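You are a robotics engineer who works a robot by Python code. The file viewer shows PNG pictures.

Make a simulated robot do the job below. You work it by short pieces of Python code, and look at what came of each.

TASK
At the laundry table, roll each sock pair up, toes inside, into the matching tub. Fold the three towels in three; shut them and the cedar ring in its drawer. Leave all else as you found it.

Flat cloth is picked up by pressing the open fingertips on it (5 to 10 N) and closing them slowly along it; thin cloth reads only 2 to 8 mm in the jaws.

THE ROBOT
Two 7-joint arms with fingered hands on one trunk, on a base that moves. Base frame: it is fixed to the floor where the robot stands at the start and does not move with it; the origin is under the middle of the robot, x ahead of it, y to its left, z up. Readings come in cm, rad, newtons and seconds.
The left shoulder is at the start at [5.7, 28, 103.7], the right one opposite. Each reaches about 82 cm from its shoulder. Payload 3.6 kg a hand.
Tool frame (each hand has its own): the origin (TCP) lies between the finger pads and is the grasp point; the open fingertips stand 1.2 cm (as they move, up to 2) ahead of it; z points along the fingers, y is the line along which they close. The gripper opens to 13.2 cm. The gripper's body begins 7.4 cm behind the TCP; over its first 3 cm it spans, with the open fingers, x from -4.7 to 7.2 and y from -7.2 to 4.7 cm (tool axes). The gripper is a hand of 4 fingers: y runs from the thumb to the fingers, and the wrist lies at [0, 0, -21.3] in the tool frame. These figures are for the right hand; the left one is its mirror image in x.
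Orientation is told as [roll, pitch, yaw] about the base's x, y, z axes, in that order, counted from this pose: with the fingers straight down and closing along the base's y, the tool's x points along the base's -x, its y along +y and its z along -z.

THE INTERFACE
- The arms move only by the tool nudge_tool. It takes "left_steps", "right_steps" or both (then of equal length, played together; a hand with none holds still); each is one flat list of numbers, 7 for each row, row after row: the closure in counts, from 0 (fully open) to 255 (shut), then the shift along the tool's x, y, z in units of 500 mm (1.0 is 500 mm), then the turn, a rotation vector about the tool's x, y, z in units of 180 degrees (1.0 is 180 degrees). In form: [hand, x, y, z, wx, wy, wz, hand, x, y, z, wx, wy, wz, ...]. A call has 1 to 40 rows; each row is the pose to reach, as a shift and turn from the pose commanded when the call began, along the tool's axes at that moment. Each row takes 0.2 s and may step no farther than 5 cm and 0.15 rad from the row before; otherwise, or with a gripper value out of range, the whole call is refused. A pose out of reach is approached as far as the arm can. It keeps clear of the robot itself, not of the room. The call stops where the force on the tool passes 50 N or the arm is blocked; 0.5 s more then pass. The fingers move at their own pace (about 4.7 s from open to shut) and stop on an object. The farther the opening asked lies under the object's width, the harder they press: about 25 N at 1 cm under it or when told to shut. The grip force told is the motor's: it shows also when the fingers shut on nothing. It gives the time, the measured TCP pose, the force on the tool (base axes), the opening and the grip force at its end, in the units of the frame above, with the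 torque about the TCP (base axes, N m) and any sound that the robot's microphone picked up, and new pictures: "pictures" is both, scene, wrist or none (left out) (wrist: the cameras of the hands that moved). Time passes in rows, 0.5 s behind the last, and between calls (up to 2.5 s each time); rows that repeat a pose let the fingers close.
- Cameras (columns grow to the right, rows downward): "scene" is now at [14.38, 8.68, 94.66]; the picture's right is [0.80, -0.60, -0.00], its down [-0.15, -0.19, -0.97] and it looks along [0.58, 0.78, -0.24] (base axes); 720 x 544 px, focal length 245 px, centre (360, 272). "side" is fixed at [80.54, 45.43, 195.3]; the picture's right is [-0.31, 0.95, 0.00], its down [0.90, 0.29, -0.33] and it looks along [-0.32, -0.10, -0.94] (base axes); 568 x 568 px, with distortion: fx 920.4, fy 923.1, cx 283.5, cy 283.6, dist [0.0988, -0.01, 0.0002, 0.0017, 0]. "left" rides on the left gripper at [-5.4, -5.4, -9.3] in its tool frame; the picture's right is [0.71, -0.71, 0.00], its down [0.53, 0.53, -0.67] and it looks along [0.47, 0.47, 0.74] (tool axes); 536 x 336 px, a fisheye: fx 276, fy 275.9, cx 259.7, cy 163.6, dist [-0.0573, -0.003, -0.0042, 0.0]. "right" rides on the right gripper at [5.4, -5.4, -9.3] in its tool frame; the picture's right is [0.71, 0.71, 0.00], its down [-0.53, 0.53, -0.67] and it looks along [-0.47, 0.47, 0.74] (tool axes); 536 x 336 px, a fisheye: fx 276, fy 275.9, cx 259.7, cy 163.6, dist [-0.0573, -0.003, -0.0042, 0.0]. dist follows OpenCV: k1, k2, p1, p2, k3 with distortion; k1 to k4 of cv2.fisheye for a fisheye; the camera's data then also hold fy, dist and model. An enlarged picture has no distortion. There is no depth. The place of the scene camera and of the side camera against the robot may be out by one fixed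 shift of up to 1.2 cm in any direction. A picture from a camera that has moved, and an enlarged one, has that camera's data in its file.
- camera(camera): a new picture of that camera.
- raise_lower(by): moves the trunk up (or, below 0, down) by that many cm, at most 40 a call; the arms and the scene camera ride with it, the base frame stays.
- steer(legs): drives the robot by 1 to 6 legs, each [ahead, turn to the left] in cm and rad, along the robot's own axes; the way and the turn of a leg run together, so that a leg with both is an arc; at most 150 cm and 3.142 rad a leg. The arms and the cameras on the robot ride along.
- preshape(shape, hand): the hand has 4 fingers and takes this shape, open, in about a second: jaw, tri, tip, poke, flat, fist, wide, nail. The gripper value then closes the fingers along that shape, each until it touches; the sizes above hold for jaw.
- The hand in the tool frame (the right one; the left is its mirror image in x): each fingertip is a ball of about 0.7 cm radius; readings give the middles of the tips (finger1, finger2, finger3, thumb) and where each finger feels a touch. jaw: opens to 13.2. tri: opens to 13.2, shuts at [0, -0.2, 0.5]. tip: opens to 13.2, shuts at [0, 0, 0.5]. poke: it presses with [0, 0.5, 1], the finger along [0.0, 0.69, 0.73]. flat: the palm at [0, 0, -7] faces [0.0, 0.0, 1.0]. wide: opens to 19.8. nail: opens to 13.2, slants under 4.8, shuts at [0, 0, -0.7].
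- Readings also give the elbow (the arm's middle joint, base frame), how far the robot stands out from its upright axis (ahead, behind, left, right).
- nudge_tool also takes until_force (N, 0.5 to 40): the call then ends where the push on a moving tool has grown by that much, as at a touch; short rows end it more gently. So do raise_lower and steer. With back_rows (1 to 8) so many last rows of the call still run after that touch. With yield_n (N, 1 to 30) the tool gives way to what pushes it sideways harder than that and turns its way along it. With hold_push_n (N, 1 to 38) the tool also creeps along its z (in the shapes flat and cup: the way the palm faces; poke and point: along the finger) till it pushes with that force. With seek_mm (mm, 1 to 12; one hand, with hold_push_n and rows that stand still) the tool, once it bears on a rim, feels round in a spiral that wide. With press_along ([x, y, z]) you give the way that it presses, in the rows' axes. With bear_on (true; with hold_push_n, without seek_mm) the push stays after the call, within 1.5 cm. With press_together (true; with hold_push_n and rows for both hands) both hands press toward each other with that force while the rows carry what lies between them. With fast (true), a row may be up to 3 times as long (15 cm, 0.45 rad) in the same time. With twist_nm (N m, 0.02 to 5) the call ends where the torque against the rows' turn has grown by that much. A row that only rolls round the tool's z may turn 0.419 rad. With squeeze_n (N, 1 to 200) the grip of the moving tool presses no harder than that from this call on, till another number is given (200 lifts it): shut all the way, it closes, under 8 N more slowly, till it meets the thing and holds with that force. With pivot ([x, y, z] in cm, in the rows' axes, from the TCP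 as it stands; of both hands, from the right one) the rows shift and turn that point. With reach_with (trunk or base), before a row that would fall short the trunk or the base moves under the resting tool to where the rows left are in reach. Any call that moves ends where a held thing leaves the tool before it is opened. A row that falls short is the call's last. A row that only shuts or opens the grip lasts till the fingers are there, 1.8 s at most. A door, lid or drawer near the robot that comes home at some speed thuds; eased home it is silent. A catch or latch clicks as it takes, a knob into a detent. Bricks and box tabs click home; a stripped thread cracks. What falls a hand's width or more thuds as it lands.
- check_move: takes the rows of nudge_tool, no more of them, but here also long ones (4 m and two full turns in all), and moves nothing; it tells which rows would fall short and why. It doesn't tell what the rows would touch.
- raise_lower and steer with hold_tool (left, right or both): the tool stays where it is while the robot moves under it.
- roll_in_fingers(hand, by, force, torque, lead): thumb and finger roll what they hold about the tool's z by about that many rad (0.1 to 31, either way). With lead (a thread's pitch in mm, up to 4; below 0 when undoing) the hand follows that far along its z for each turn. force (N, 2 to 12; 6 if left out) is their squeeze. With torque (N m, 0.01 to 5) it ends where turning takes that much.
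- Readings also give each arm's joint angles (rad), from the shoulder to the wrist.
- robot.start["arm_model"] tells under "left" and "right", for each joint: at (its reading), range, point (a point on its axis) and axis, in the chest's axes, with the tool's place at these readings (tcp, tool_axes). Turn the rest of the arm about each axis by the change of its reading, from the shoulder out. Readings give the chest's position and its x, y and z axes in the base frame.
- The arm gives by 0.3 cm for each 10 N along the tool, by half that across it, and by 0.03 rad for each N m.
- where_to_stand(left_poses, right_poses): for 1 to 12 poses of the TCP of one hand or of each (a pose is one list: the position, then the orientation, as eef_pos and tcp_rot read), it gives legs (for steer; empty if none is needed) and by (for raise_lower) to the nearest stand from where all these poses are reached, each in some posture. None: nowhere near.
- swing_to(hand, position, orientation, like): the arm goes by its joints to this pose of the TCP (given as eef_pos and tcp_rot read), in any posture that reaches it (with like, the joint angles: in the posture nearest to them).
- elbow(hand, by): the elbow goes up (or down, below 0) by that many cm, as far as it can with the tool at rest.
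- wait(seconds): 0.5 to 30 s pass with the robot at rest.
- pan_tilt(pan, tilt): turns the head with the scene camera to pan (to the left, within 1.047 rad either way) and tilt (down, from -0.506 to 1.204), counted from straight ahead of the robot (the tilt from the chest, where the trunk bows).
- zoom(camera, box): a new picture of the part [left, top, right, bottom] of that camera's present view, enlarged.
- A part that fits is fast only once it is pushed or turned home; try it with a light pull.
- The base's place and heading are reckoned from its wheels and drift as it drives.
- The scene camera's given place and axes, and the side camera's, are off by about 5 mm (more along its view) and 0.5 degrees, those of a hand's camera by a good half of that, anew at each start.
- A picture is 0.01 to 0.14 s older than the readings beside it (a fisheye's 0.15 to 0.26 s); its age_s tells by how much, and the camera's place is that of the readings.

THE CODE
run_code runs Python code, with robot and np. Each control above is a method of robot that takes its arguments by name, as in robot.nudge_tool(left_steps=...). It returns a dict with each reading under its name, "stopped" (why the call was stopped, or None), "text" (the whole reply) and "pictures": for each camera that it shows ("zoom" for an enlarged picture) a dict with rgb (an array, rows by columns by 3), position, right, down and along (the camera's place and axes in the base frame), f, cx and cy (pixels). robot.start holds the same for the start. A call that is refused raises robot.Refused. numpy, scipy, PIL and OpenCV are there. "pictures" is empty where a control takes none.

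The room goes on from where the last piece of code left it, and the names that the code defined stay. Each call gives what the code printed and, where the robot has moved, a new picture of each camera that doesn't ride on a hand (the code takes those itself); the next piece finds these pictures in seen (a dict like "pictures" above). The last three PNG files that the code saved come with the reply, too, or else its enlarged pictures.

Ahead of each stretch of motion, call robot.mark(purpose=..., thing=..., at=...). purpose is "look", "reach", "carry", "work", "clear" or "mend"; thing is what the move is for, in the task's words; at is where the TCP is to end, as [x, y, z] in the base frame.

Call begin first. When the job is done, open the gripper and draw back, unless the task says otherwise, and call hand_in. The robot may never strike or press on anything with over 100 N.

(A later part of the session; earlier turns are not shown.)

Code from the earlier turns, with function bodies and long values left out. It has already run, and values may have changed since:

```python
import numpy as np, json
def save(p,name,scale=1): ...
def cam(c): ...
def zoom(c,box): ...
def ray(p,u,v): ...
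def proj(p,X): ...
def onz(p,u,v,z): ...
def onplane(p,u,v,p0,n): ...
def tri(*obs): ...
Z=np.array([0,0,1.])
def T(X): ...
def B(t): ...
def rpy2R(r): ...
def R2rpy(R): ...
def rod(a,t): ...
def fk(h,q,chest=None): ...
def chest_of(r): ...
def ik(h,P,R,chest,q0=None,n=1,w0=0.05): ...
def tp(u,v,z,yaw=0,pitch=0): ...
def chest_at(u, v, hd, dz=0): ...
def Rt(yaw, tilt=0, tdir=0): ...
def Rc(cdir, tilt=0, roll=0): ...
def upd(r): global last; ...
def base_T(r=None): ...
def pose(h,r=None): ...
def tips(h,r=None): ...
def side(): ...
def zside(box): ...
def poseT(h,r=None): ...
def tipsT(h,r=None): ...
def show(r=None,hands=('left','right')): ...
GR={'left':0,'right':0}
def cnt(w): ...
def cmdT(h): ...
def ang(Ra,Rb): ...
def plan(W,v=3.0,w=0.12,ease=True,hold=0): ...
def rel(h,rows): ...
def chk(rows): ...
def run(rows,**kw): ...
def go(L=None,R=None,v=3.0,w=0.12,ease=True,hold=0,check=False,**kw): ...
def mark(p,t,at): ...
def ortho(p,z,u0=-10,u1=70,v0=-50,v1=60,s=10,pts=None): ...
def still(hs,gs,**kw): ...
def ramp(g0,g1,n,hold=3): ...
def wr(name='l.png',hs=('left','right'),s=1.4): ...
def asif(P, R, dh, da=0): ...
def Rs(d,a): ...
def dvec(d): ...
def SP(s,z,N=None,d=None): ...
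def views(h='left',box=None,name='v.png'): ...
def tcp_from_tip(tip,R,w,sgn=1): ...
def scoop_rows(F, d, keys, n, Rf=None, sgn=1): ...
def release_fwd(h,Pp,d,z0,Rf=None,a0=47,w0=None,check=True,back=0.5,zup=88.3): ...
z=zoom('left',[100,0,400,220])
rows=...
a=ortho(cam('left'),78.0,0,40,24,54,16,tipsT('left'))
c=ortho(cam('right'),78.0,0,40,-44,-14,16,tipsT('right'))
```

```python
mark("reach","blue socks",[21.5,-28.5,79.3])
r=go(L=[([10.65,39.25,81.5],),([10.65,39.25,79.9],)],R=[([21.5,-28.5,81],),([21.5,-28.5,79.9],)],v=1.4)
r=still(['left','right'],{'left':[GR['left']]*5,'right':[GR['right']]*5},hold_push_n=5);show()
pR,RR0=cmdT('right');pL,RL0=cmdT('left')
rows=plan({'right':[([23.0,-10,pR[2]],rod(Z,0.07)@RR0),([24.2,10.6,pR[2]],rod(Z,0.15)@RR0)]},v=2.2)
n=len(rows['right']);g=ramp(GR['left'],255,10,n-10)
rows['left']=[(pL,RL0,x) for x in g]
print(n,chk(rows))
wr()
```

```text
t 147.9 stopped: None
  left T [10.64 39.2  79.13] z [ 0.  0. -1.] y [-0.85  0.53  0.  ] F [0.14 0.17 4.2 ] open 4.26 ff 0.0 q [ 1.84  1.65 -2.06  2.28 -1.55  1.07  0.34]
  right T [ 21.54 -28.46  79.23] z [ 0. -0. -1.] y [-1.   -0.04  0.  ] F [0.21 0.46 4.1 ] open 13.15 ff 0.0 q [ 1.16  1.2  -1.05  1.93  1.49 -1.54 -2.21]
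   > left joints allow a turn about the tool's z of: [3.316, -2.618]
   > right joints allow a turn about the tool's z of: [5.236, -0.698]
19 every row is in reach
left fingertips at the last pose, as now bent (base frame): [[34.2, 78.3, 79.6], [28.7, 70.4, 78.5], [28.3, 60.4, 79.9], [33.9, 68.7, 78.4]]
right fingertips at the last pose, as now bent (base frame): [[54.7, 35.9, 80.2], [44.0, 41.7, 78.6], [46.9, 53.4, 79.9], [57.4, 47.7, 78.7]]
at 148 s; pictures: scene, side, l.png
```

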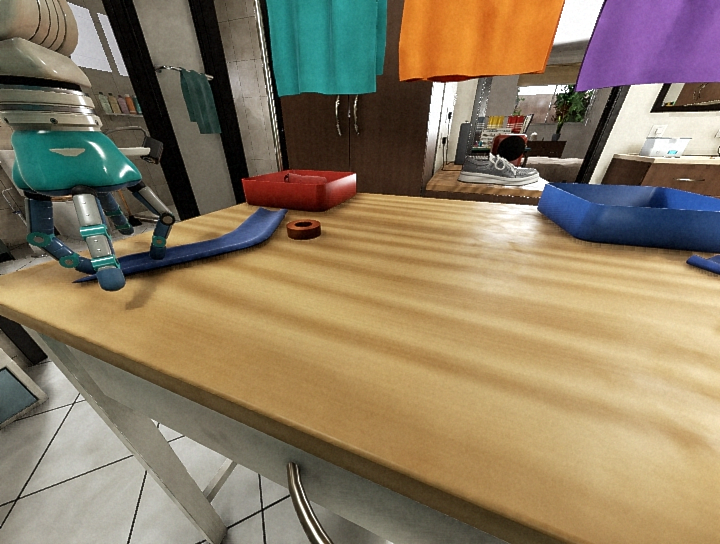

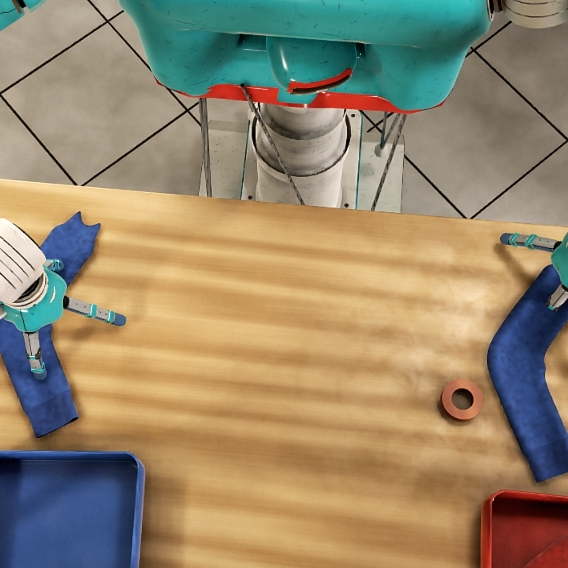

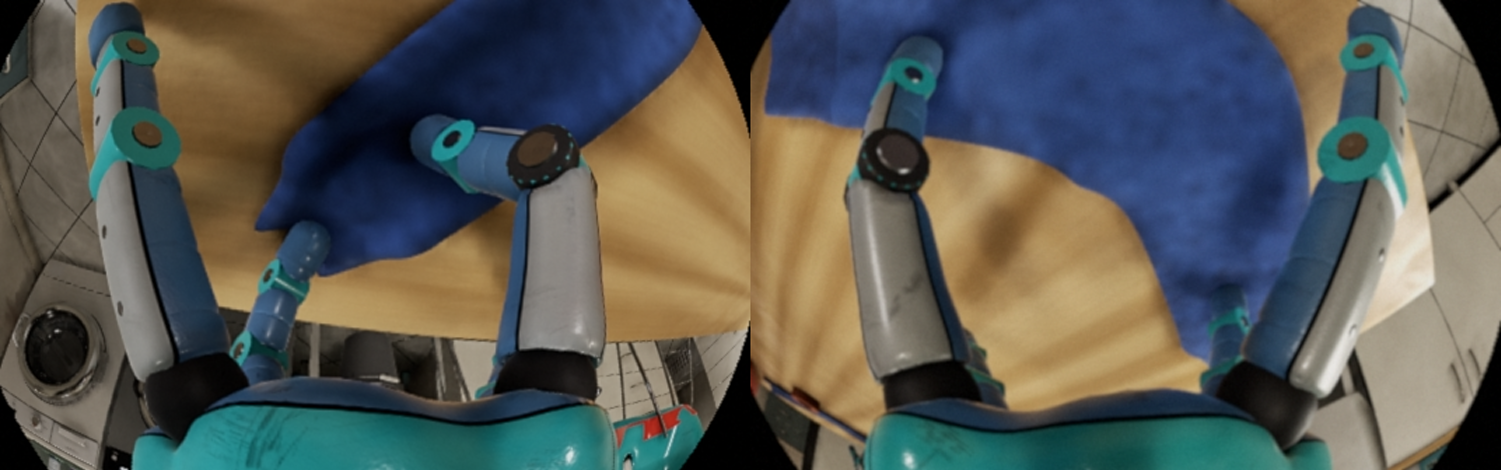

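```python
rows=plan({'right':[([21.0,-20,pR[2]],RR0),([21.2,-9,pR[2]],rod(Z,0.04)@RR0),([24.2,10.6,pR[2]],rod(Z,0.15)@RR0)]},v=2.2)
n=len(rows['right']);g=ramp(GR['left'],255,11,n-11)
rows['left']=[(pL,RL0,x) for x in g]
mark("carry","blue sock",[24.2,10.6,79.2])
r=run(rows,hold_push_n=5,squeeze_n=8);show()
wr()
```

```text
t 152.2 stopped: None
  left T [10.74 39.18 78.89] z [ 0.01  0.   -1.  ] y [-0.85  0.53 -0.  ] F [ 2.09 -0.28  6.3 ] open 1.07 ff 8.6 q [ 1.84  1.65 -2.06  2.28 -1.56  1.06  0.34]
  right T [23.91 10.62 79.23] z [ 0. -0. -1.] y [-0.98 -0.19 -0.  ] F [-0.23 -0.97  3.3 ] open 12.86 ff 0.0 q [ 1.59  0.04 -1.17  1.    1.37 -1.6  -2.09]
   > left joints allow a turn about the tool's z of: [3.316, -2.618]
   > right joints allow a turn about the tool's z of: [5.061, -0.873]
at 152 s; pictures: scene, side, l.png
```

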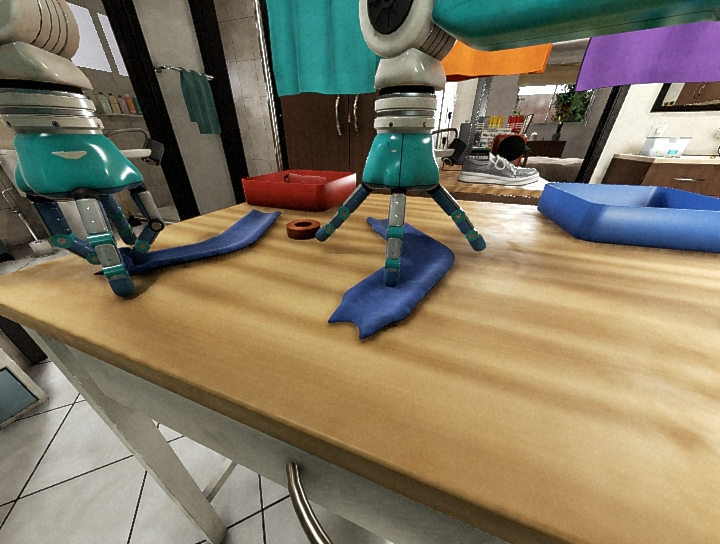

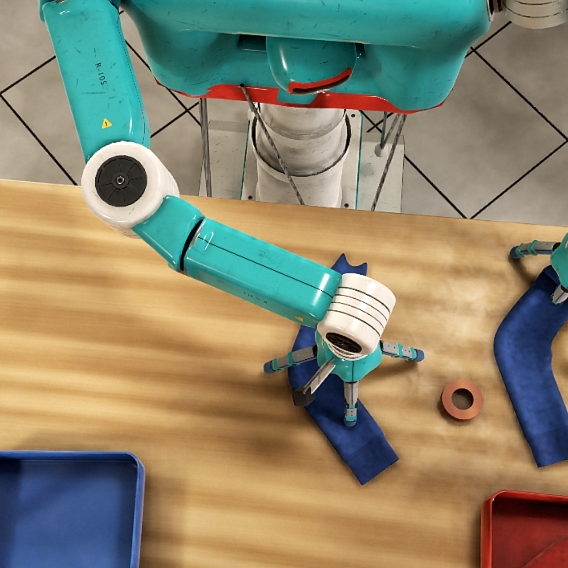

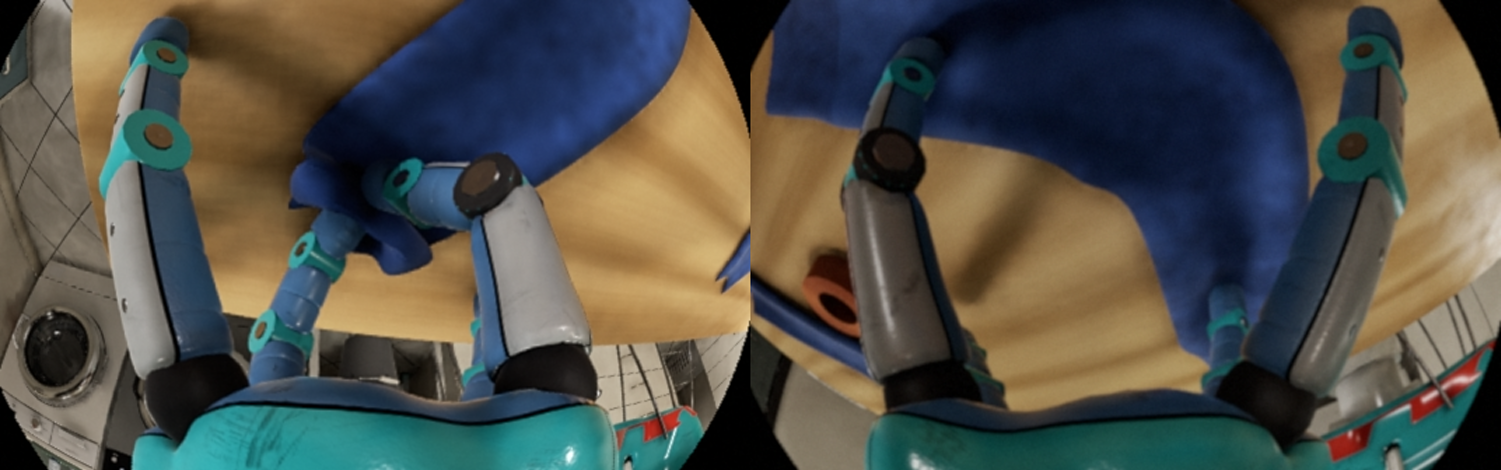

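```python
mark("carry","blue sock",[36,18,109])
Rpark=Rc(np.pi,-0.25)
rows=go(L=[([12,39,84],Rs(-0.53,-5)),([19,37.5,97],Rs(-0.45,-18)),([29,35,109],Rs(-0.35,-30)),([34,27,110.5],Rs(-0.28,-33)),([36,17.5,110],Rs(-0.26,-33))],
        R=[([24,10.4,83],),([26,0,88],),([28,-10,90],),([28.5,-14,90.5],Rc(np.pi,0.15)),([29,-16,90.5],Rc(np.pi,0.25))],v=3.0,check=True)
r=run(rows);show()
views()
a=ortho(side(),78.0,0,45,-2,28,16,tipsT('left'));c=ortho(cam('right'),78.0,0,45,-2,28,16,tipsT('left'))
save(np.hstack([a,c]),'o1.png')
```

```text
20 rows: every row is in reach
left fingertips at the last pose, as now bent (base frame): [[61.5, 62.0, 109.5], [60.6, 54.2, 109.2], [61.1, 46.6, 109.4], [61.9, 54.2, 109.8]]
right fingertips at the last pose, as now bent (base frame): [[63.8, 11.1, 93.7], [54.8, 18.1, 89.9], [59.6, 29.0, 88.8], [68.8, 21.4, 89.9]]
t 156.7 stopped: None
  left T [ 36.22  17.61 109.75] z [ 0.52 -0.14 -0.84] y [-0.81  0.21 -0.54] F [ 0.13  1.   -2.1 ] open 0.86 ff 7.9 q [ 2.25  0.98 -1.73  1.45 -1.26  1.15  0.65]
  right T [ 29.12 -15.98  90.46] z [-0.   -0.25 -0.97] y [-1.  0.  0.] F [ 0.07 -0.12  0.  ] open 13.18 ff 0.0 q [ 1.74  0.73 -1.36  1.43  1.64 -1.78 -2.09]
   > left joints allow a turn about the tool's z of: [3.665, -2.443]
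   > right joints allow a turn about the tool's z of: [5.061, -0.873]
at 158 s; pictures: scene, side, v.png, o1.png
```

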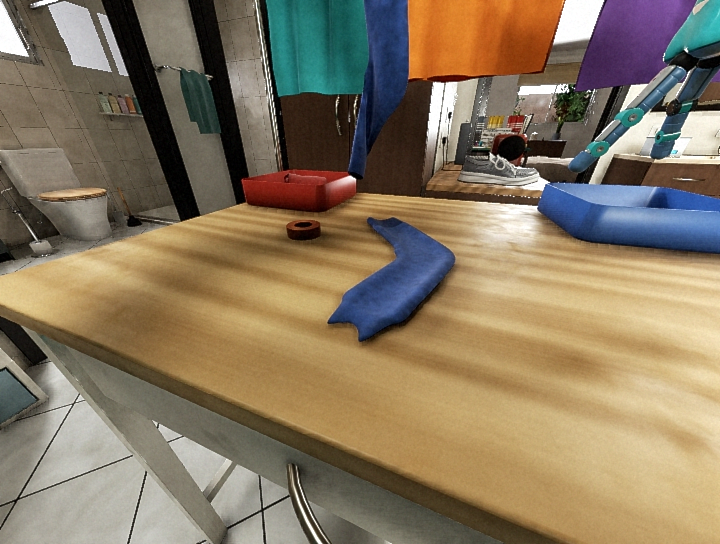

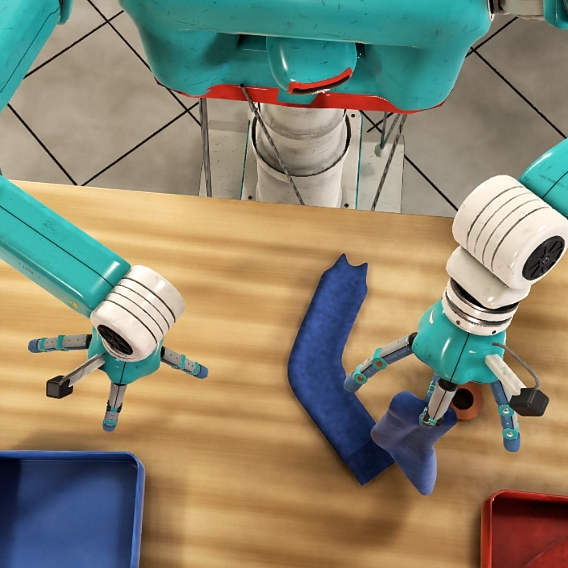

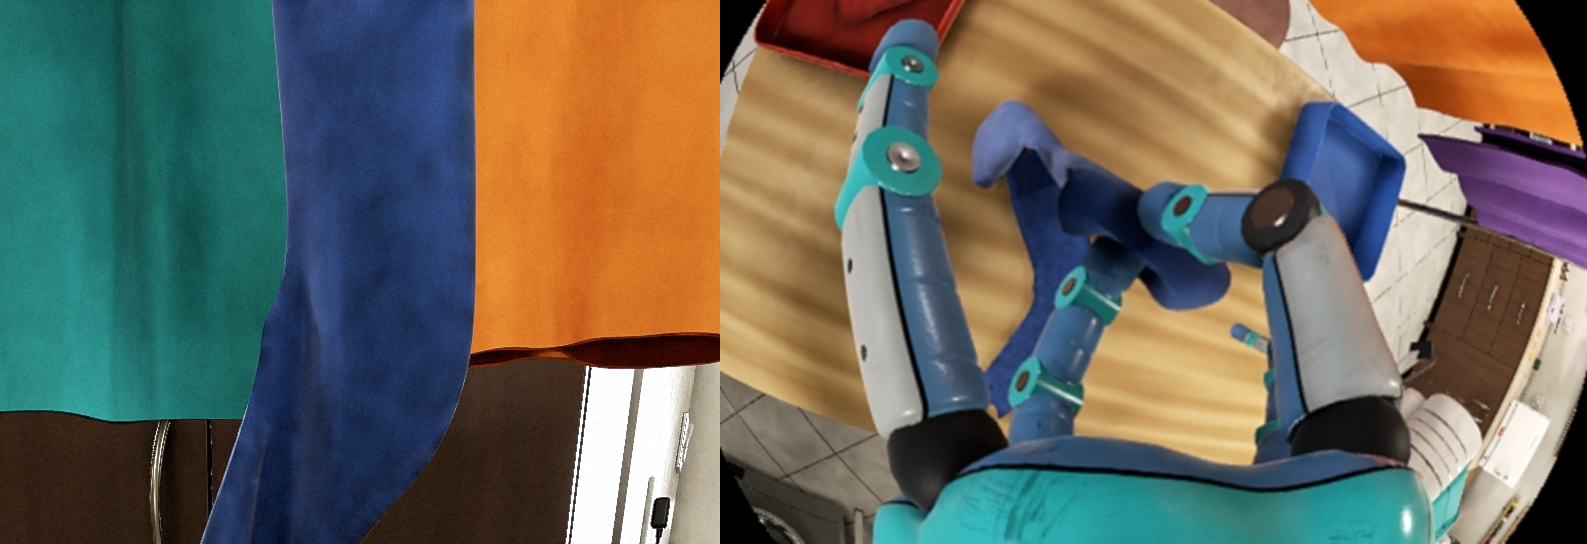

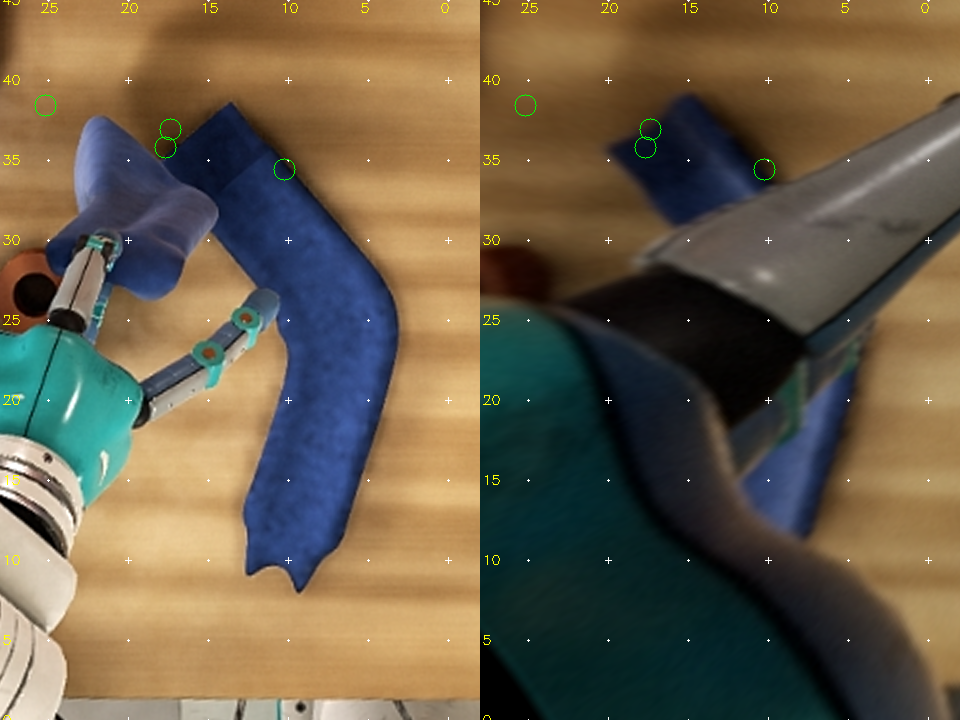

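```python
z1=zoom('scene',[270,0,510,190]);save(z1,'z1.png',1.2)
z2=zside([340,370,480,510]);save(z2,'z2.png',1.2)
z3=zoom('left',[110,30,330,210]);save(z3,'z3.png',1.5)
```

```text
at 161 s; pictures: z1.png, z2.png, z3.png
```

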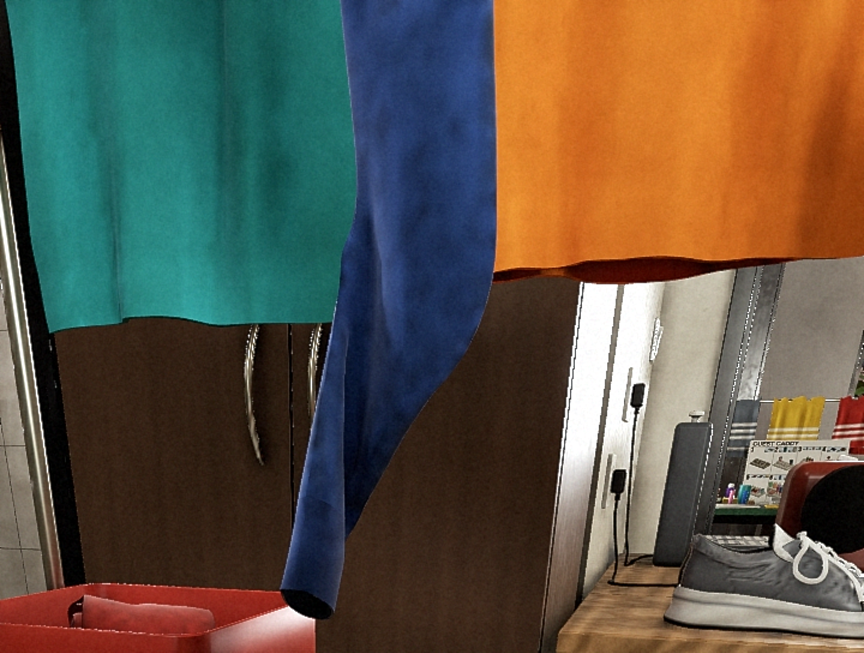

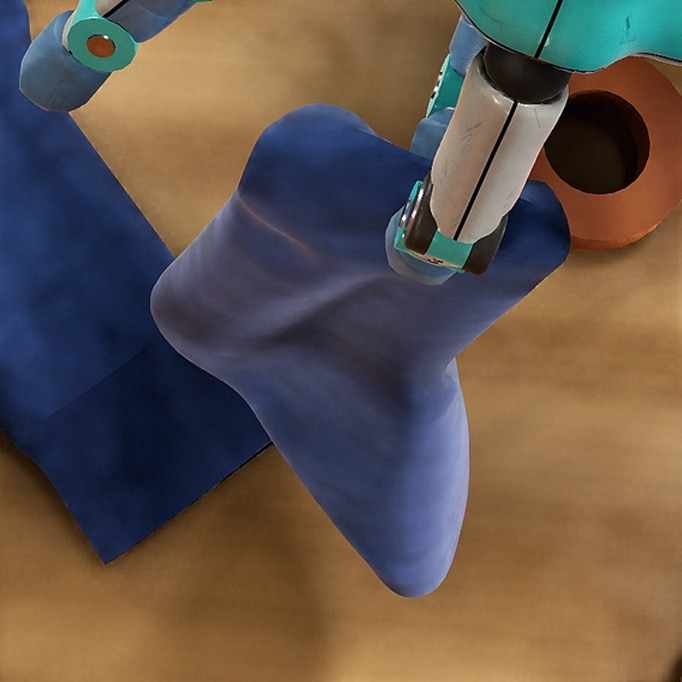

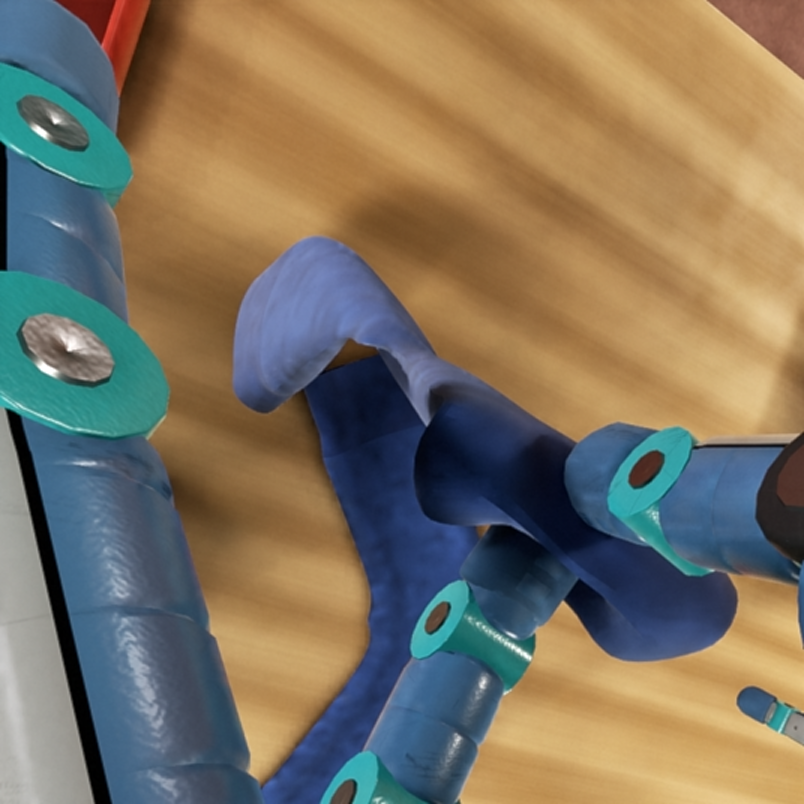

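```python
mark("carry","blue sock",[13.3,9.8,80.3])
rows=go(L=[([37.3,13.2,106.5],),([35.8,12.3,102.3],),([30,11.2,97],Rs(-0.26,-28)),([24.5,10.2,91.5],Rs(-0.26,-20))],v=1.8,check=True)
r=run(rows);show(hands=['left'])
z1=zoom('scene',[280,90,520,272]);save(z1,'z1.png',1.2)
a=ortho(side(),78.0,0,45,-2,28,16,tipsT('left'));c=ortho(cam('left'),78.0,0,45,-2,28,16,tipsT('left'))
save(np.hstack([a,c]),'o1.png')
```

```text
16 rows: every row is in reach
left fingertips at the last pose, as now bent (base frame): [[51.7, 52.2, 91.2], [50.9, 44.4, 90.9], [51.3, 36.8, 91.0], [52.2, 44.4, 91.3]]
t 165.0 stopped: None
  left T [24.53 10.18 91.44] z [ 0.33 -0.09 -0.94] y [-0.91  0.24 -0.34] F [ 0.41  0.42 -1.3 ] open 0.86 ff 7.4 q [ 2.17  0.83 -1.84  1.92 -1.43  0.99  1.21]
   > left joints allow a turn about the tool's z of: [4.189, -2.443]
at 165 s; pictures: scene, side, z1.png, o1.png
```

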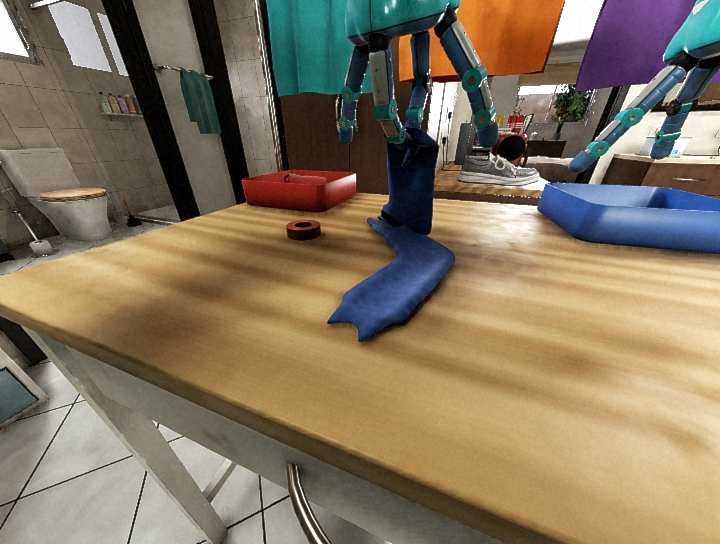

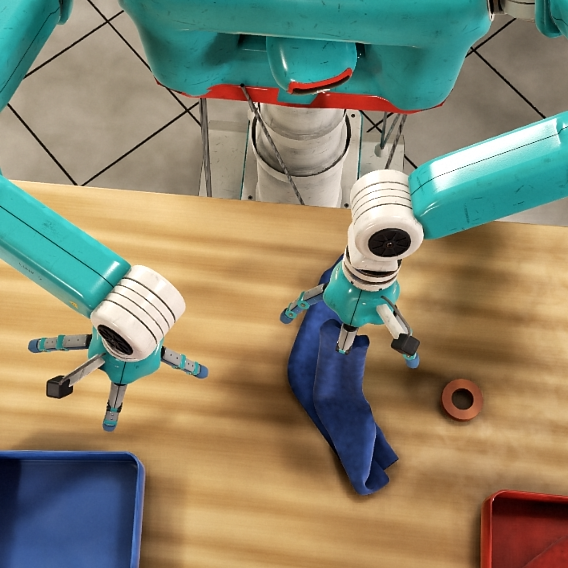

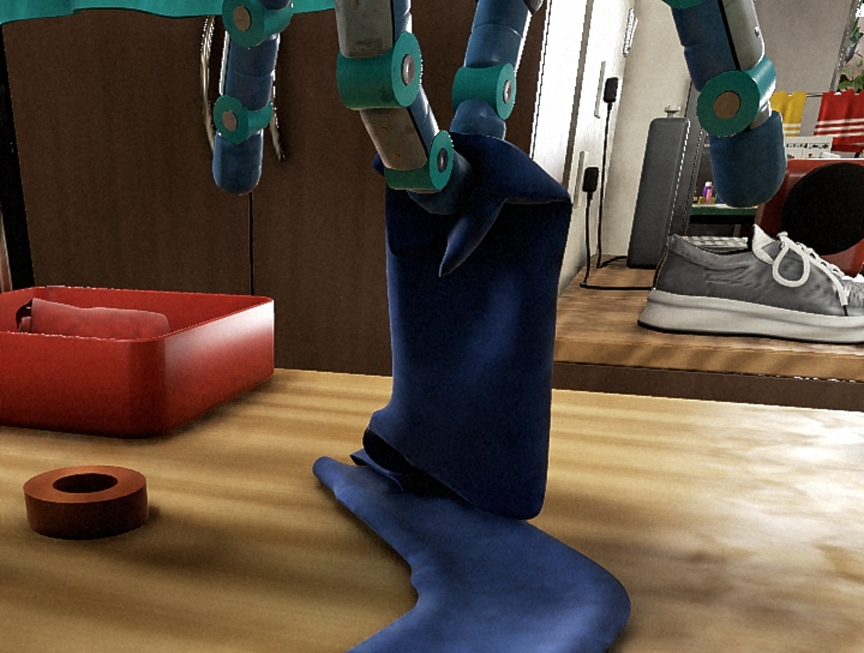

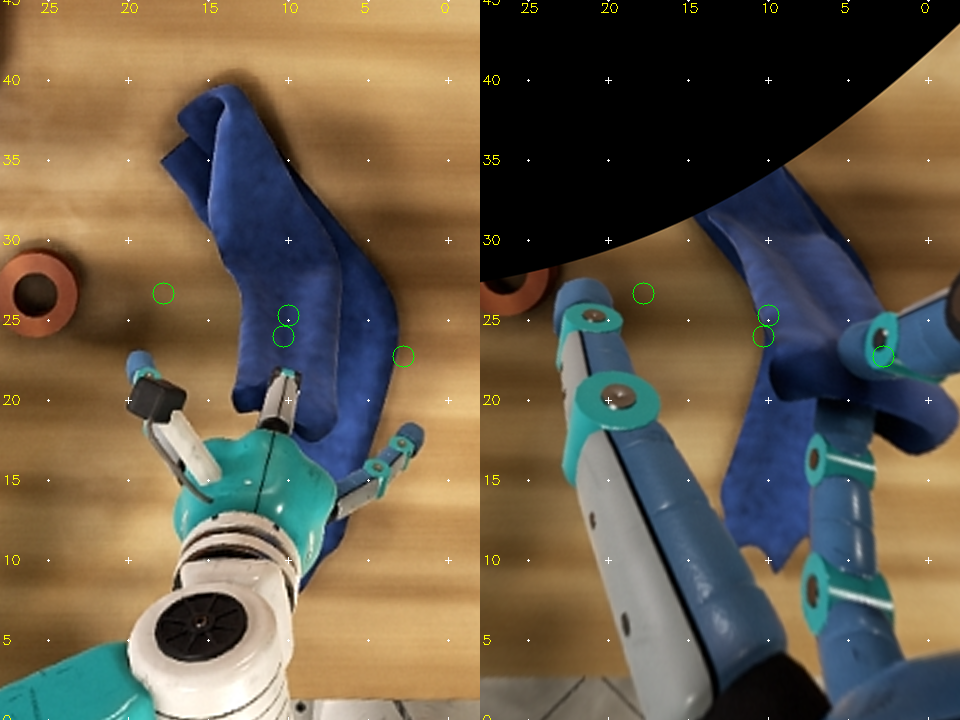

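```python
rows=go(L=[([19.5,8.4,86.2],Rs(-0.26,-12)),([15.3,9.0,82],Rs(-0.26,-4)),([13.4,9.8,80.3],Rs(-0.26,0))],v=1.5,check=True)
r=run(rows);show(hands=['left'])
views()
a=ortho(side(),78.0,0,45,-2,28,16,tipsT('left'));c=ortho(cam('left'),78.0,0,45,-2,28,16,tipsT('left'))
save(np.hstack([a,c]),'o1.png')
```

```text
12 rows: every row is in reach
left fingertips at the last pose, as now bent (base frame): [[40.9, 49.4, 80.0], [40.0, 41.6, 80.0], [40.4, 34.0, 79.8], [41.4, 41.6, 80.0]]
t 167.9 stopped: None
  left T [13.45  9.9  80.33] z [-0.    0.01 -1.  ] y [-0.97  0.26  0.  ] F [ 0.65  0.16 -0.2 ] open 0.85 ff 8.2 q [ 2.02  0.68 -1.89  2.04 -1.34  0.98  1.33]
   > left joints allow a turn about the tool's z of: [4.363, -2.618]
at 168 s; pictures: scene, side, v.png, o1.png
```

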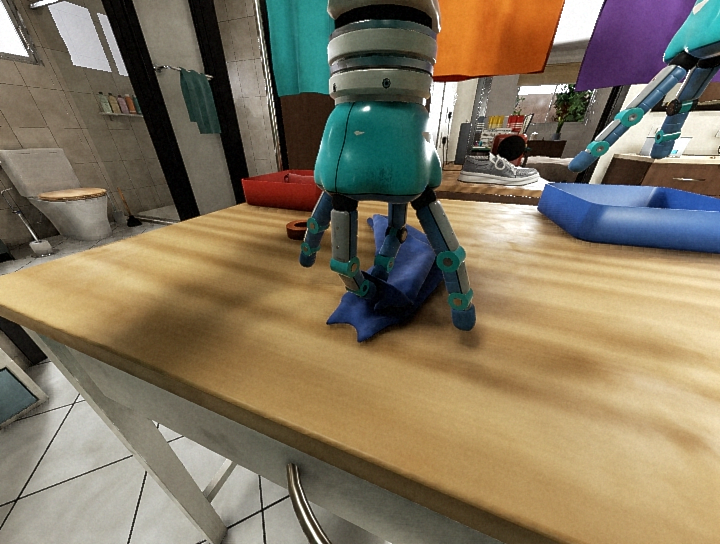

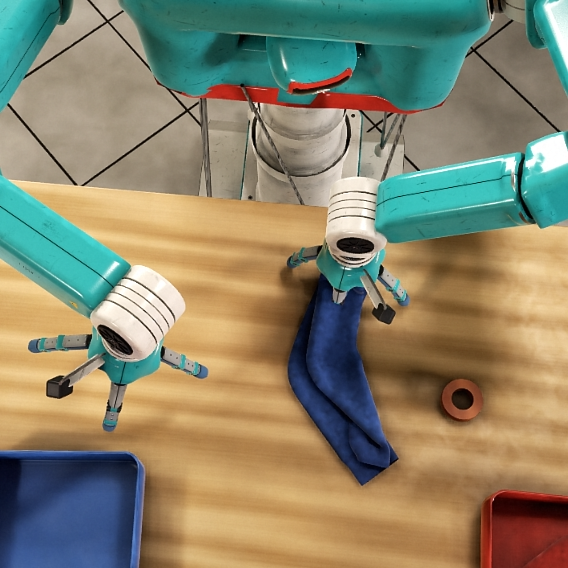

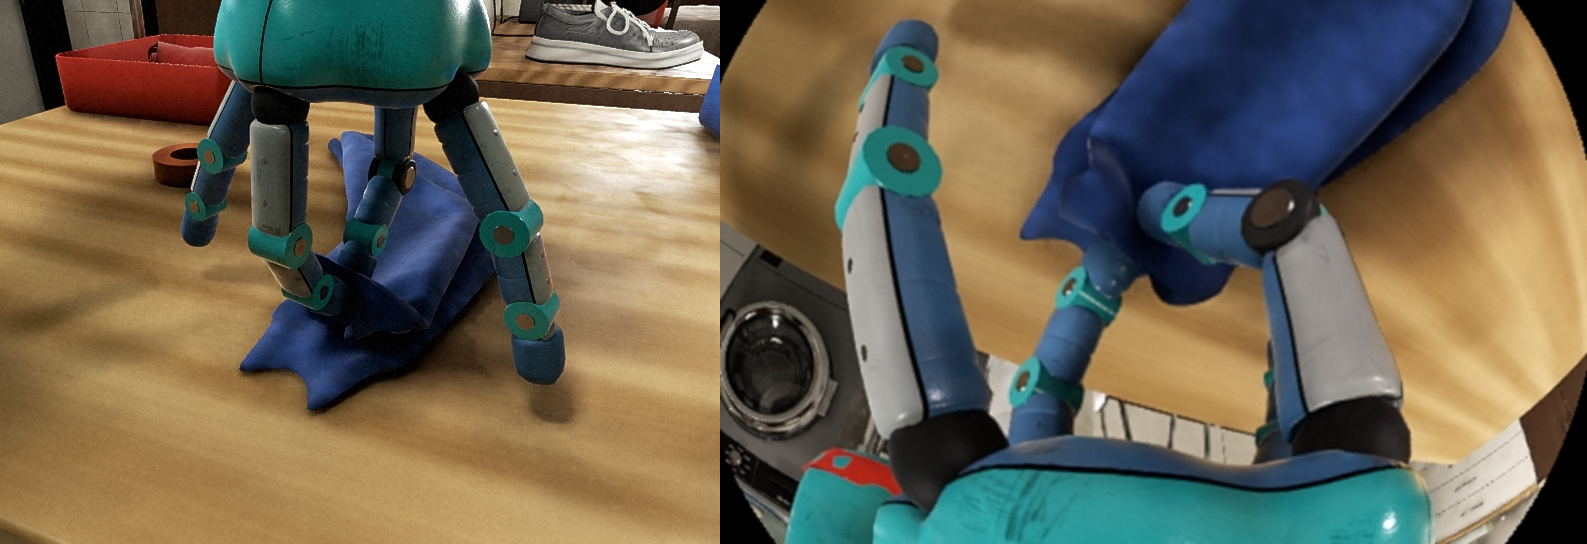

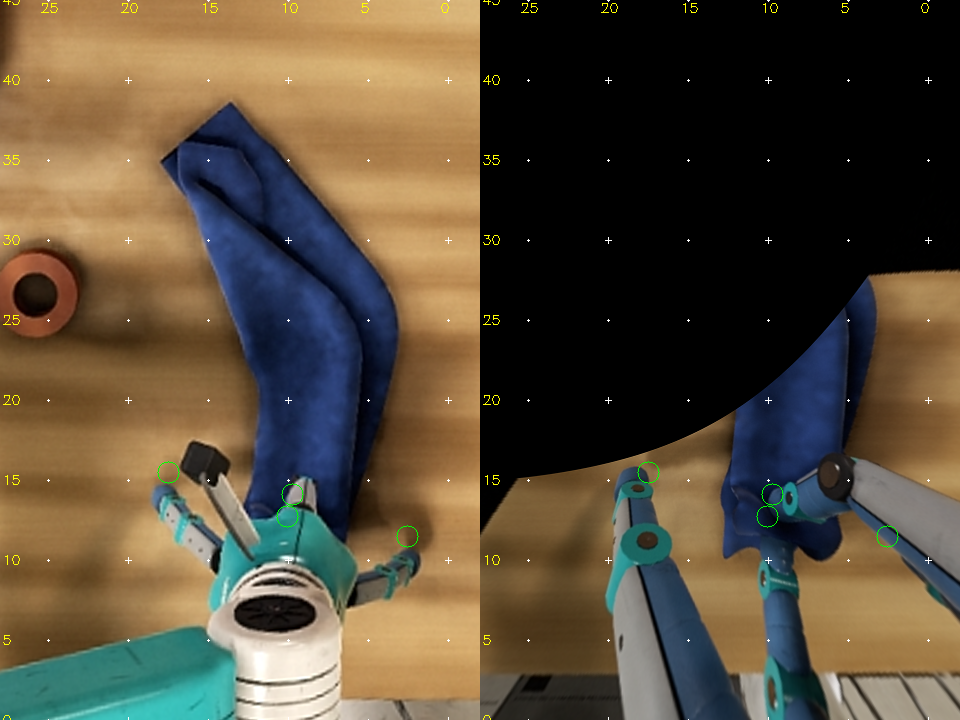

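```python
z2=zside([290,360,430,500]);save(z2,'z2.png',1.4)
z1=zoom('scene',[350,200,450,276]);save(z1,'z1.png',1.2)
z3=zoom('right',[230,150,400,280]);save(z3,'z3.png',1.5)
```

```text
at 168 s; pictures: z2.png, z1.png, z3.png
```

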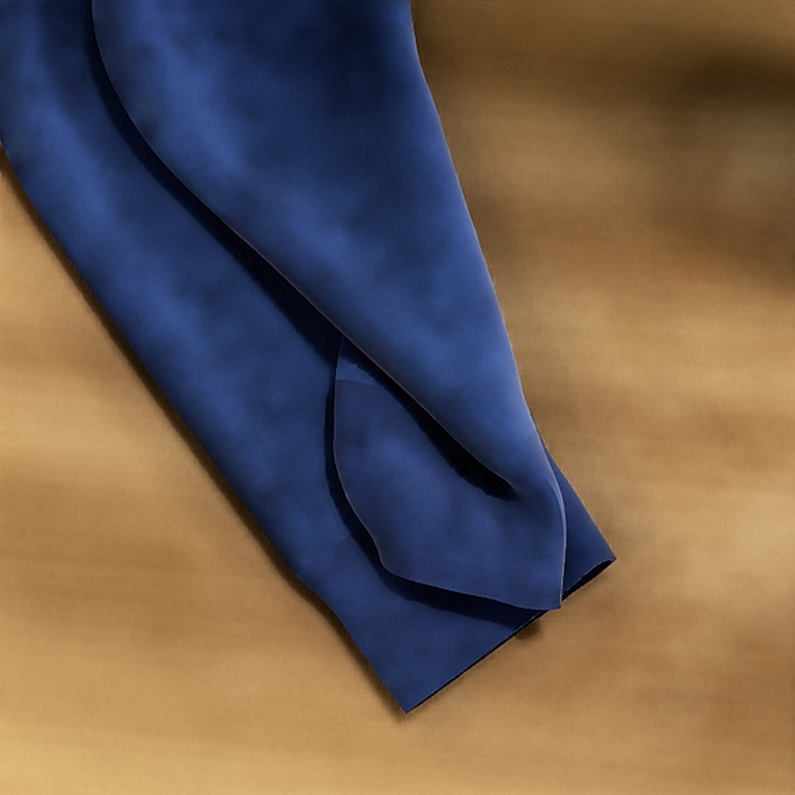

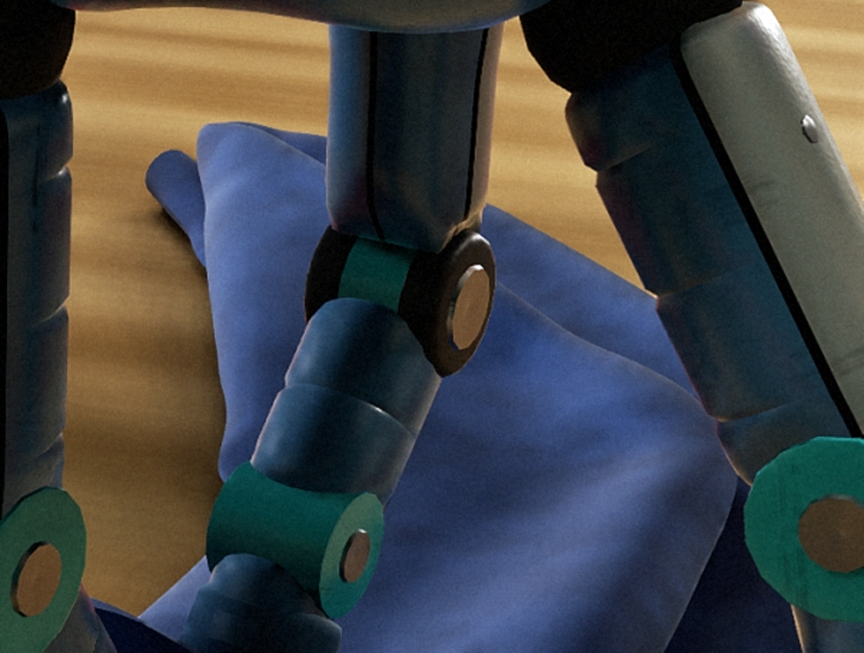

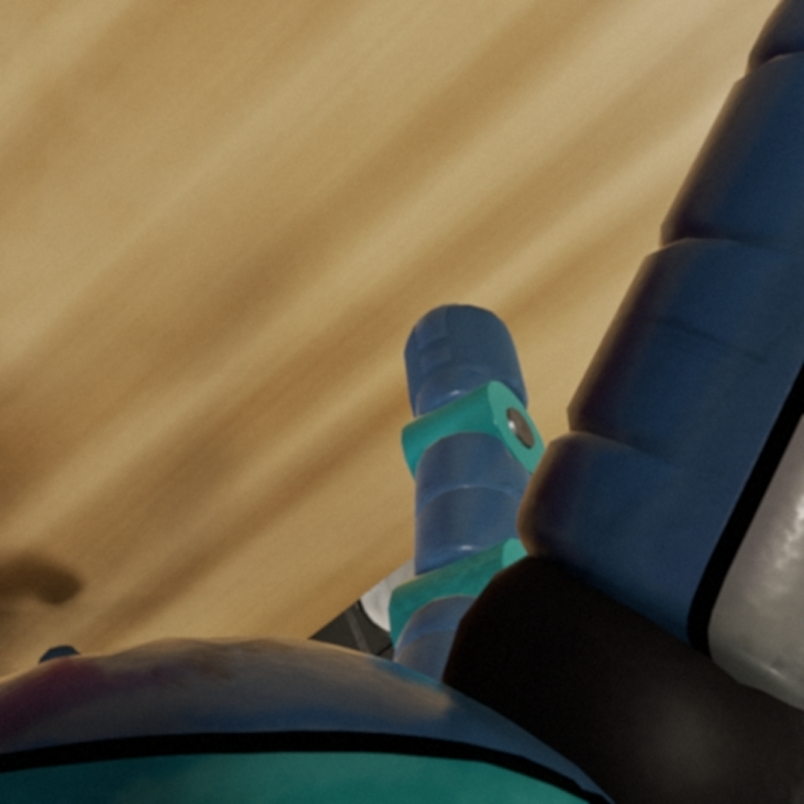

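```python
NB=np.array([10.5,10.85,0]);dB=-0.24
mark("reach","blue sock pair",SP(3.1,79.8,NB,dvec(dB)))
r=go(L=[(SP(3.1,80.5,NB,dvec(dB)),Rs(dB,-2),cnt(2.5)),(SP(3.1,80.2,NB,dvec(dB)),Rs(dB,-5),cnt(4.4))],v=1);show(hands=['left']);print(tipsT('left'))
views()
save(ortho(cam('left'),78.0,2,24,0,22,26,tipsT('left')),'o1.png')
```

```text
t 170.1 stopped: None
  left T [13.46 10.1  80.12] z [ 0.09 -0.02 -1.  ] y [-0.97  0.24 -0.09] F [ 0.41  0.42 -0.4 ] open 4.29 ff 0.1 q [ 2.05  0.7  -1.92  2.12 -1.49  0.92  1.47]
   > left joints allow a turn about the tool's z of: [4.363, -1.571]
[[15.67 19.03 80.66]
 [10.76 10.79 79.36]
 [11.01  0.76 81.02]
 [16.21  9.45 79.84]]
at 170 s; pictures: scene, side, v.png, o1.png
```

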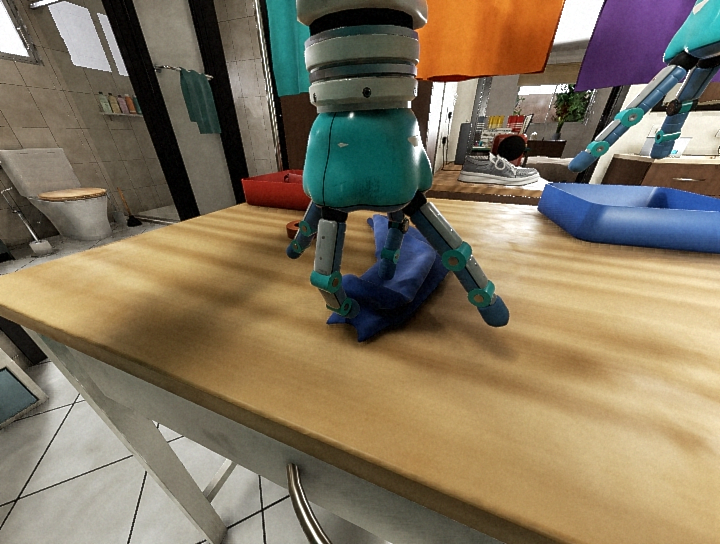

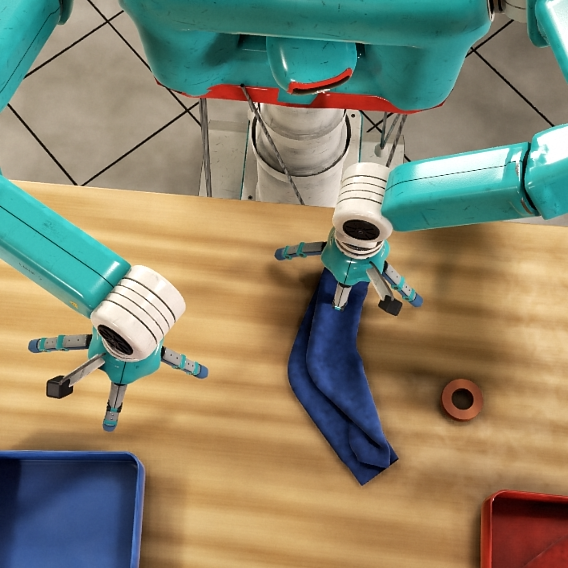

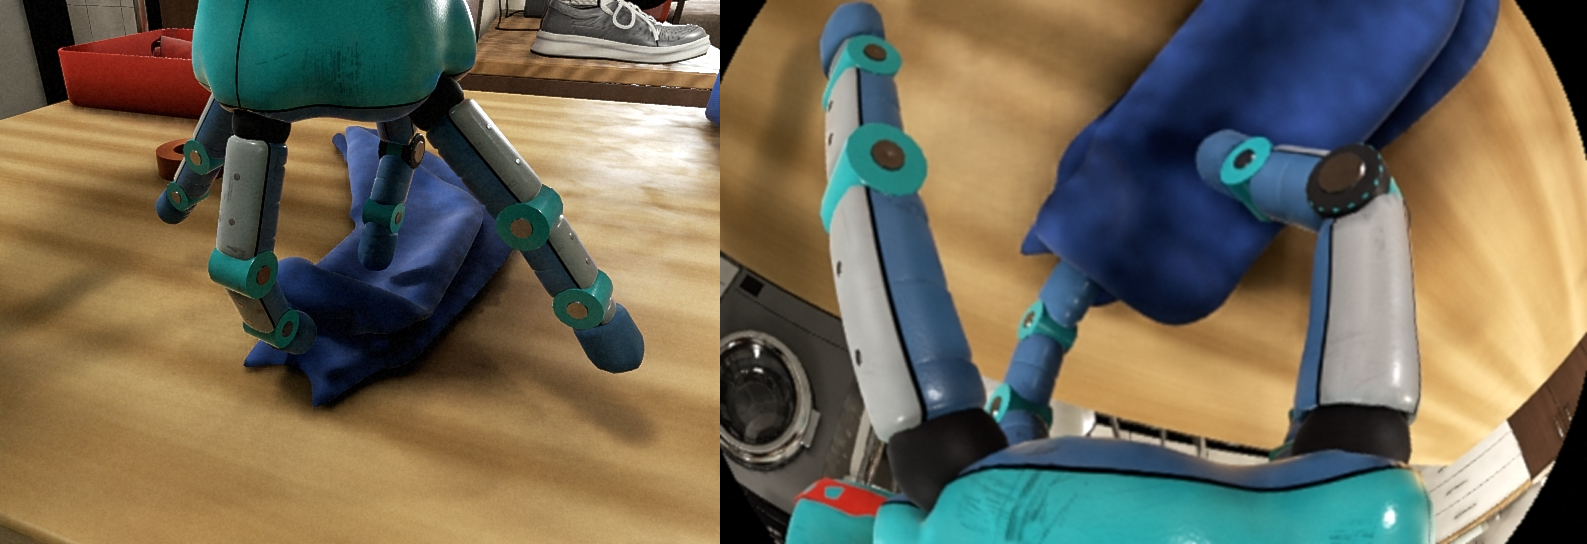

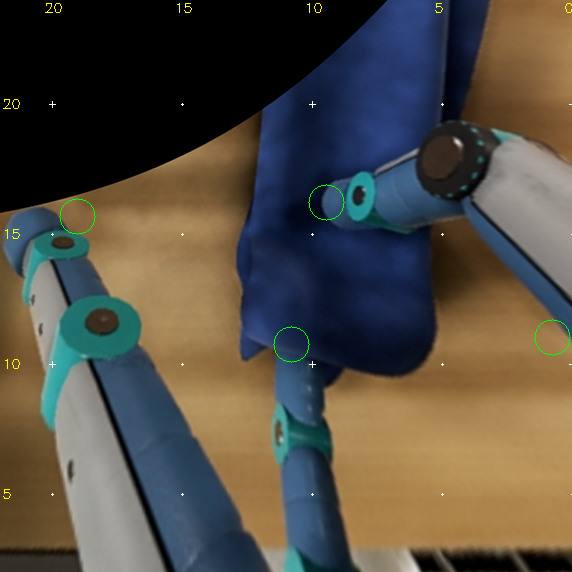

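```python
rows=scoop_rows(NB,dB,[(0,0.3,79.3,4.4,-5),(0.2,0.55,78.52,4.4,-5),(0.27,0.6,78.5,4.3,-5),(1,3.7,78.5,0.6,-3)],14)
rows+=[(rows[-1][0],rows[-1][1],255)]*2
mark("work","blue sock pair",rows[-1][0])
r=run({'left':rows},squeeze_n=8);show(hands=['left'])
views(name='v0.png')
eB=dvec(dB)
r=go(L=[(SP(4.9,80.9,NB,eB),Rs(dB,10)),(SP(6.6,82.2,NB,eB),Rs(dB,30))],v=1.0,w=0.1);show(hands=['left'])
views()
```

```text
t 174.2 stopped: None
  left T [14.99  9.71 79.08] z [ 0.05 -0.02 -1.  ] y [-0.97  0.23 -0.05] F [0.21 0.46 0.3 ] open 1.38 ff 7.9 q [ 2.01  0.67 -1.92  2.02 -1.42  0.93  1.37]
   > left joints allow a turn about the tool's z of: [4.363, -2.443]
t 176.1 stopped: None
  left T [16.95  9.37 82.2 ] z [-0.49  0.12 -0.86] y [-0.84  0.2   0.5 ] F [ 0.29 -0.07  0.5 ] open 1.3 ff 8.0 q [ 1.85  0.5  -1.78  1.38 -0.83  1.53  0.8 ]
   > left joints allow a turn about the tool's z of: [4.014, -2.618]
at 176 s; pictures: scene, side, v0.png, v.png
```

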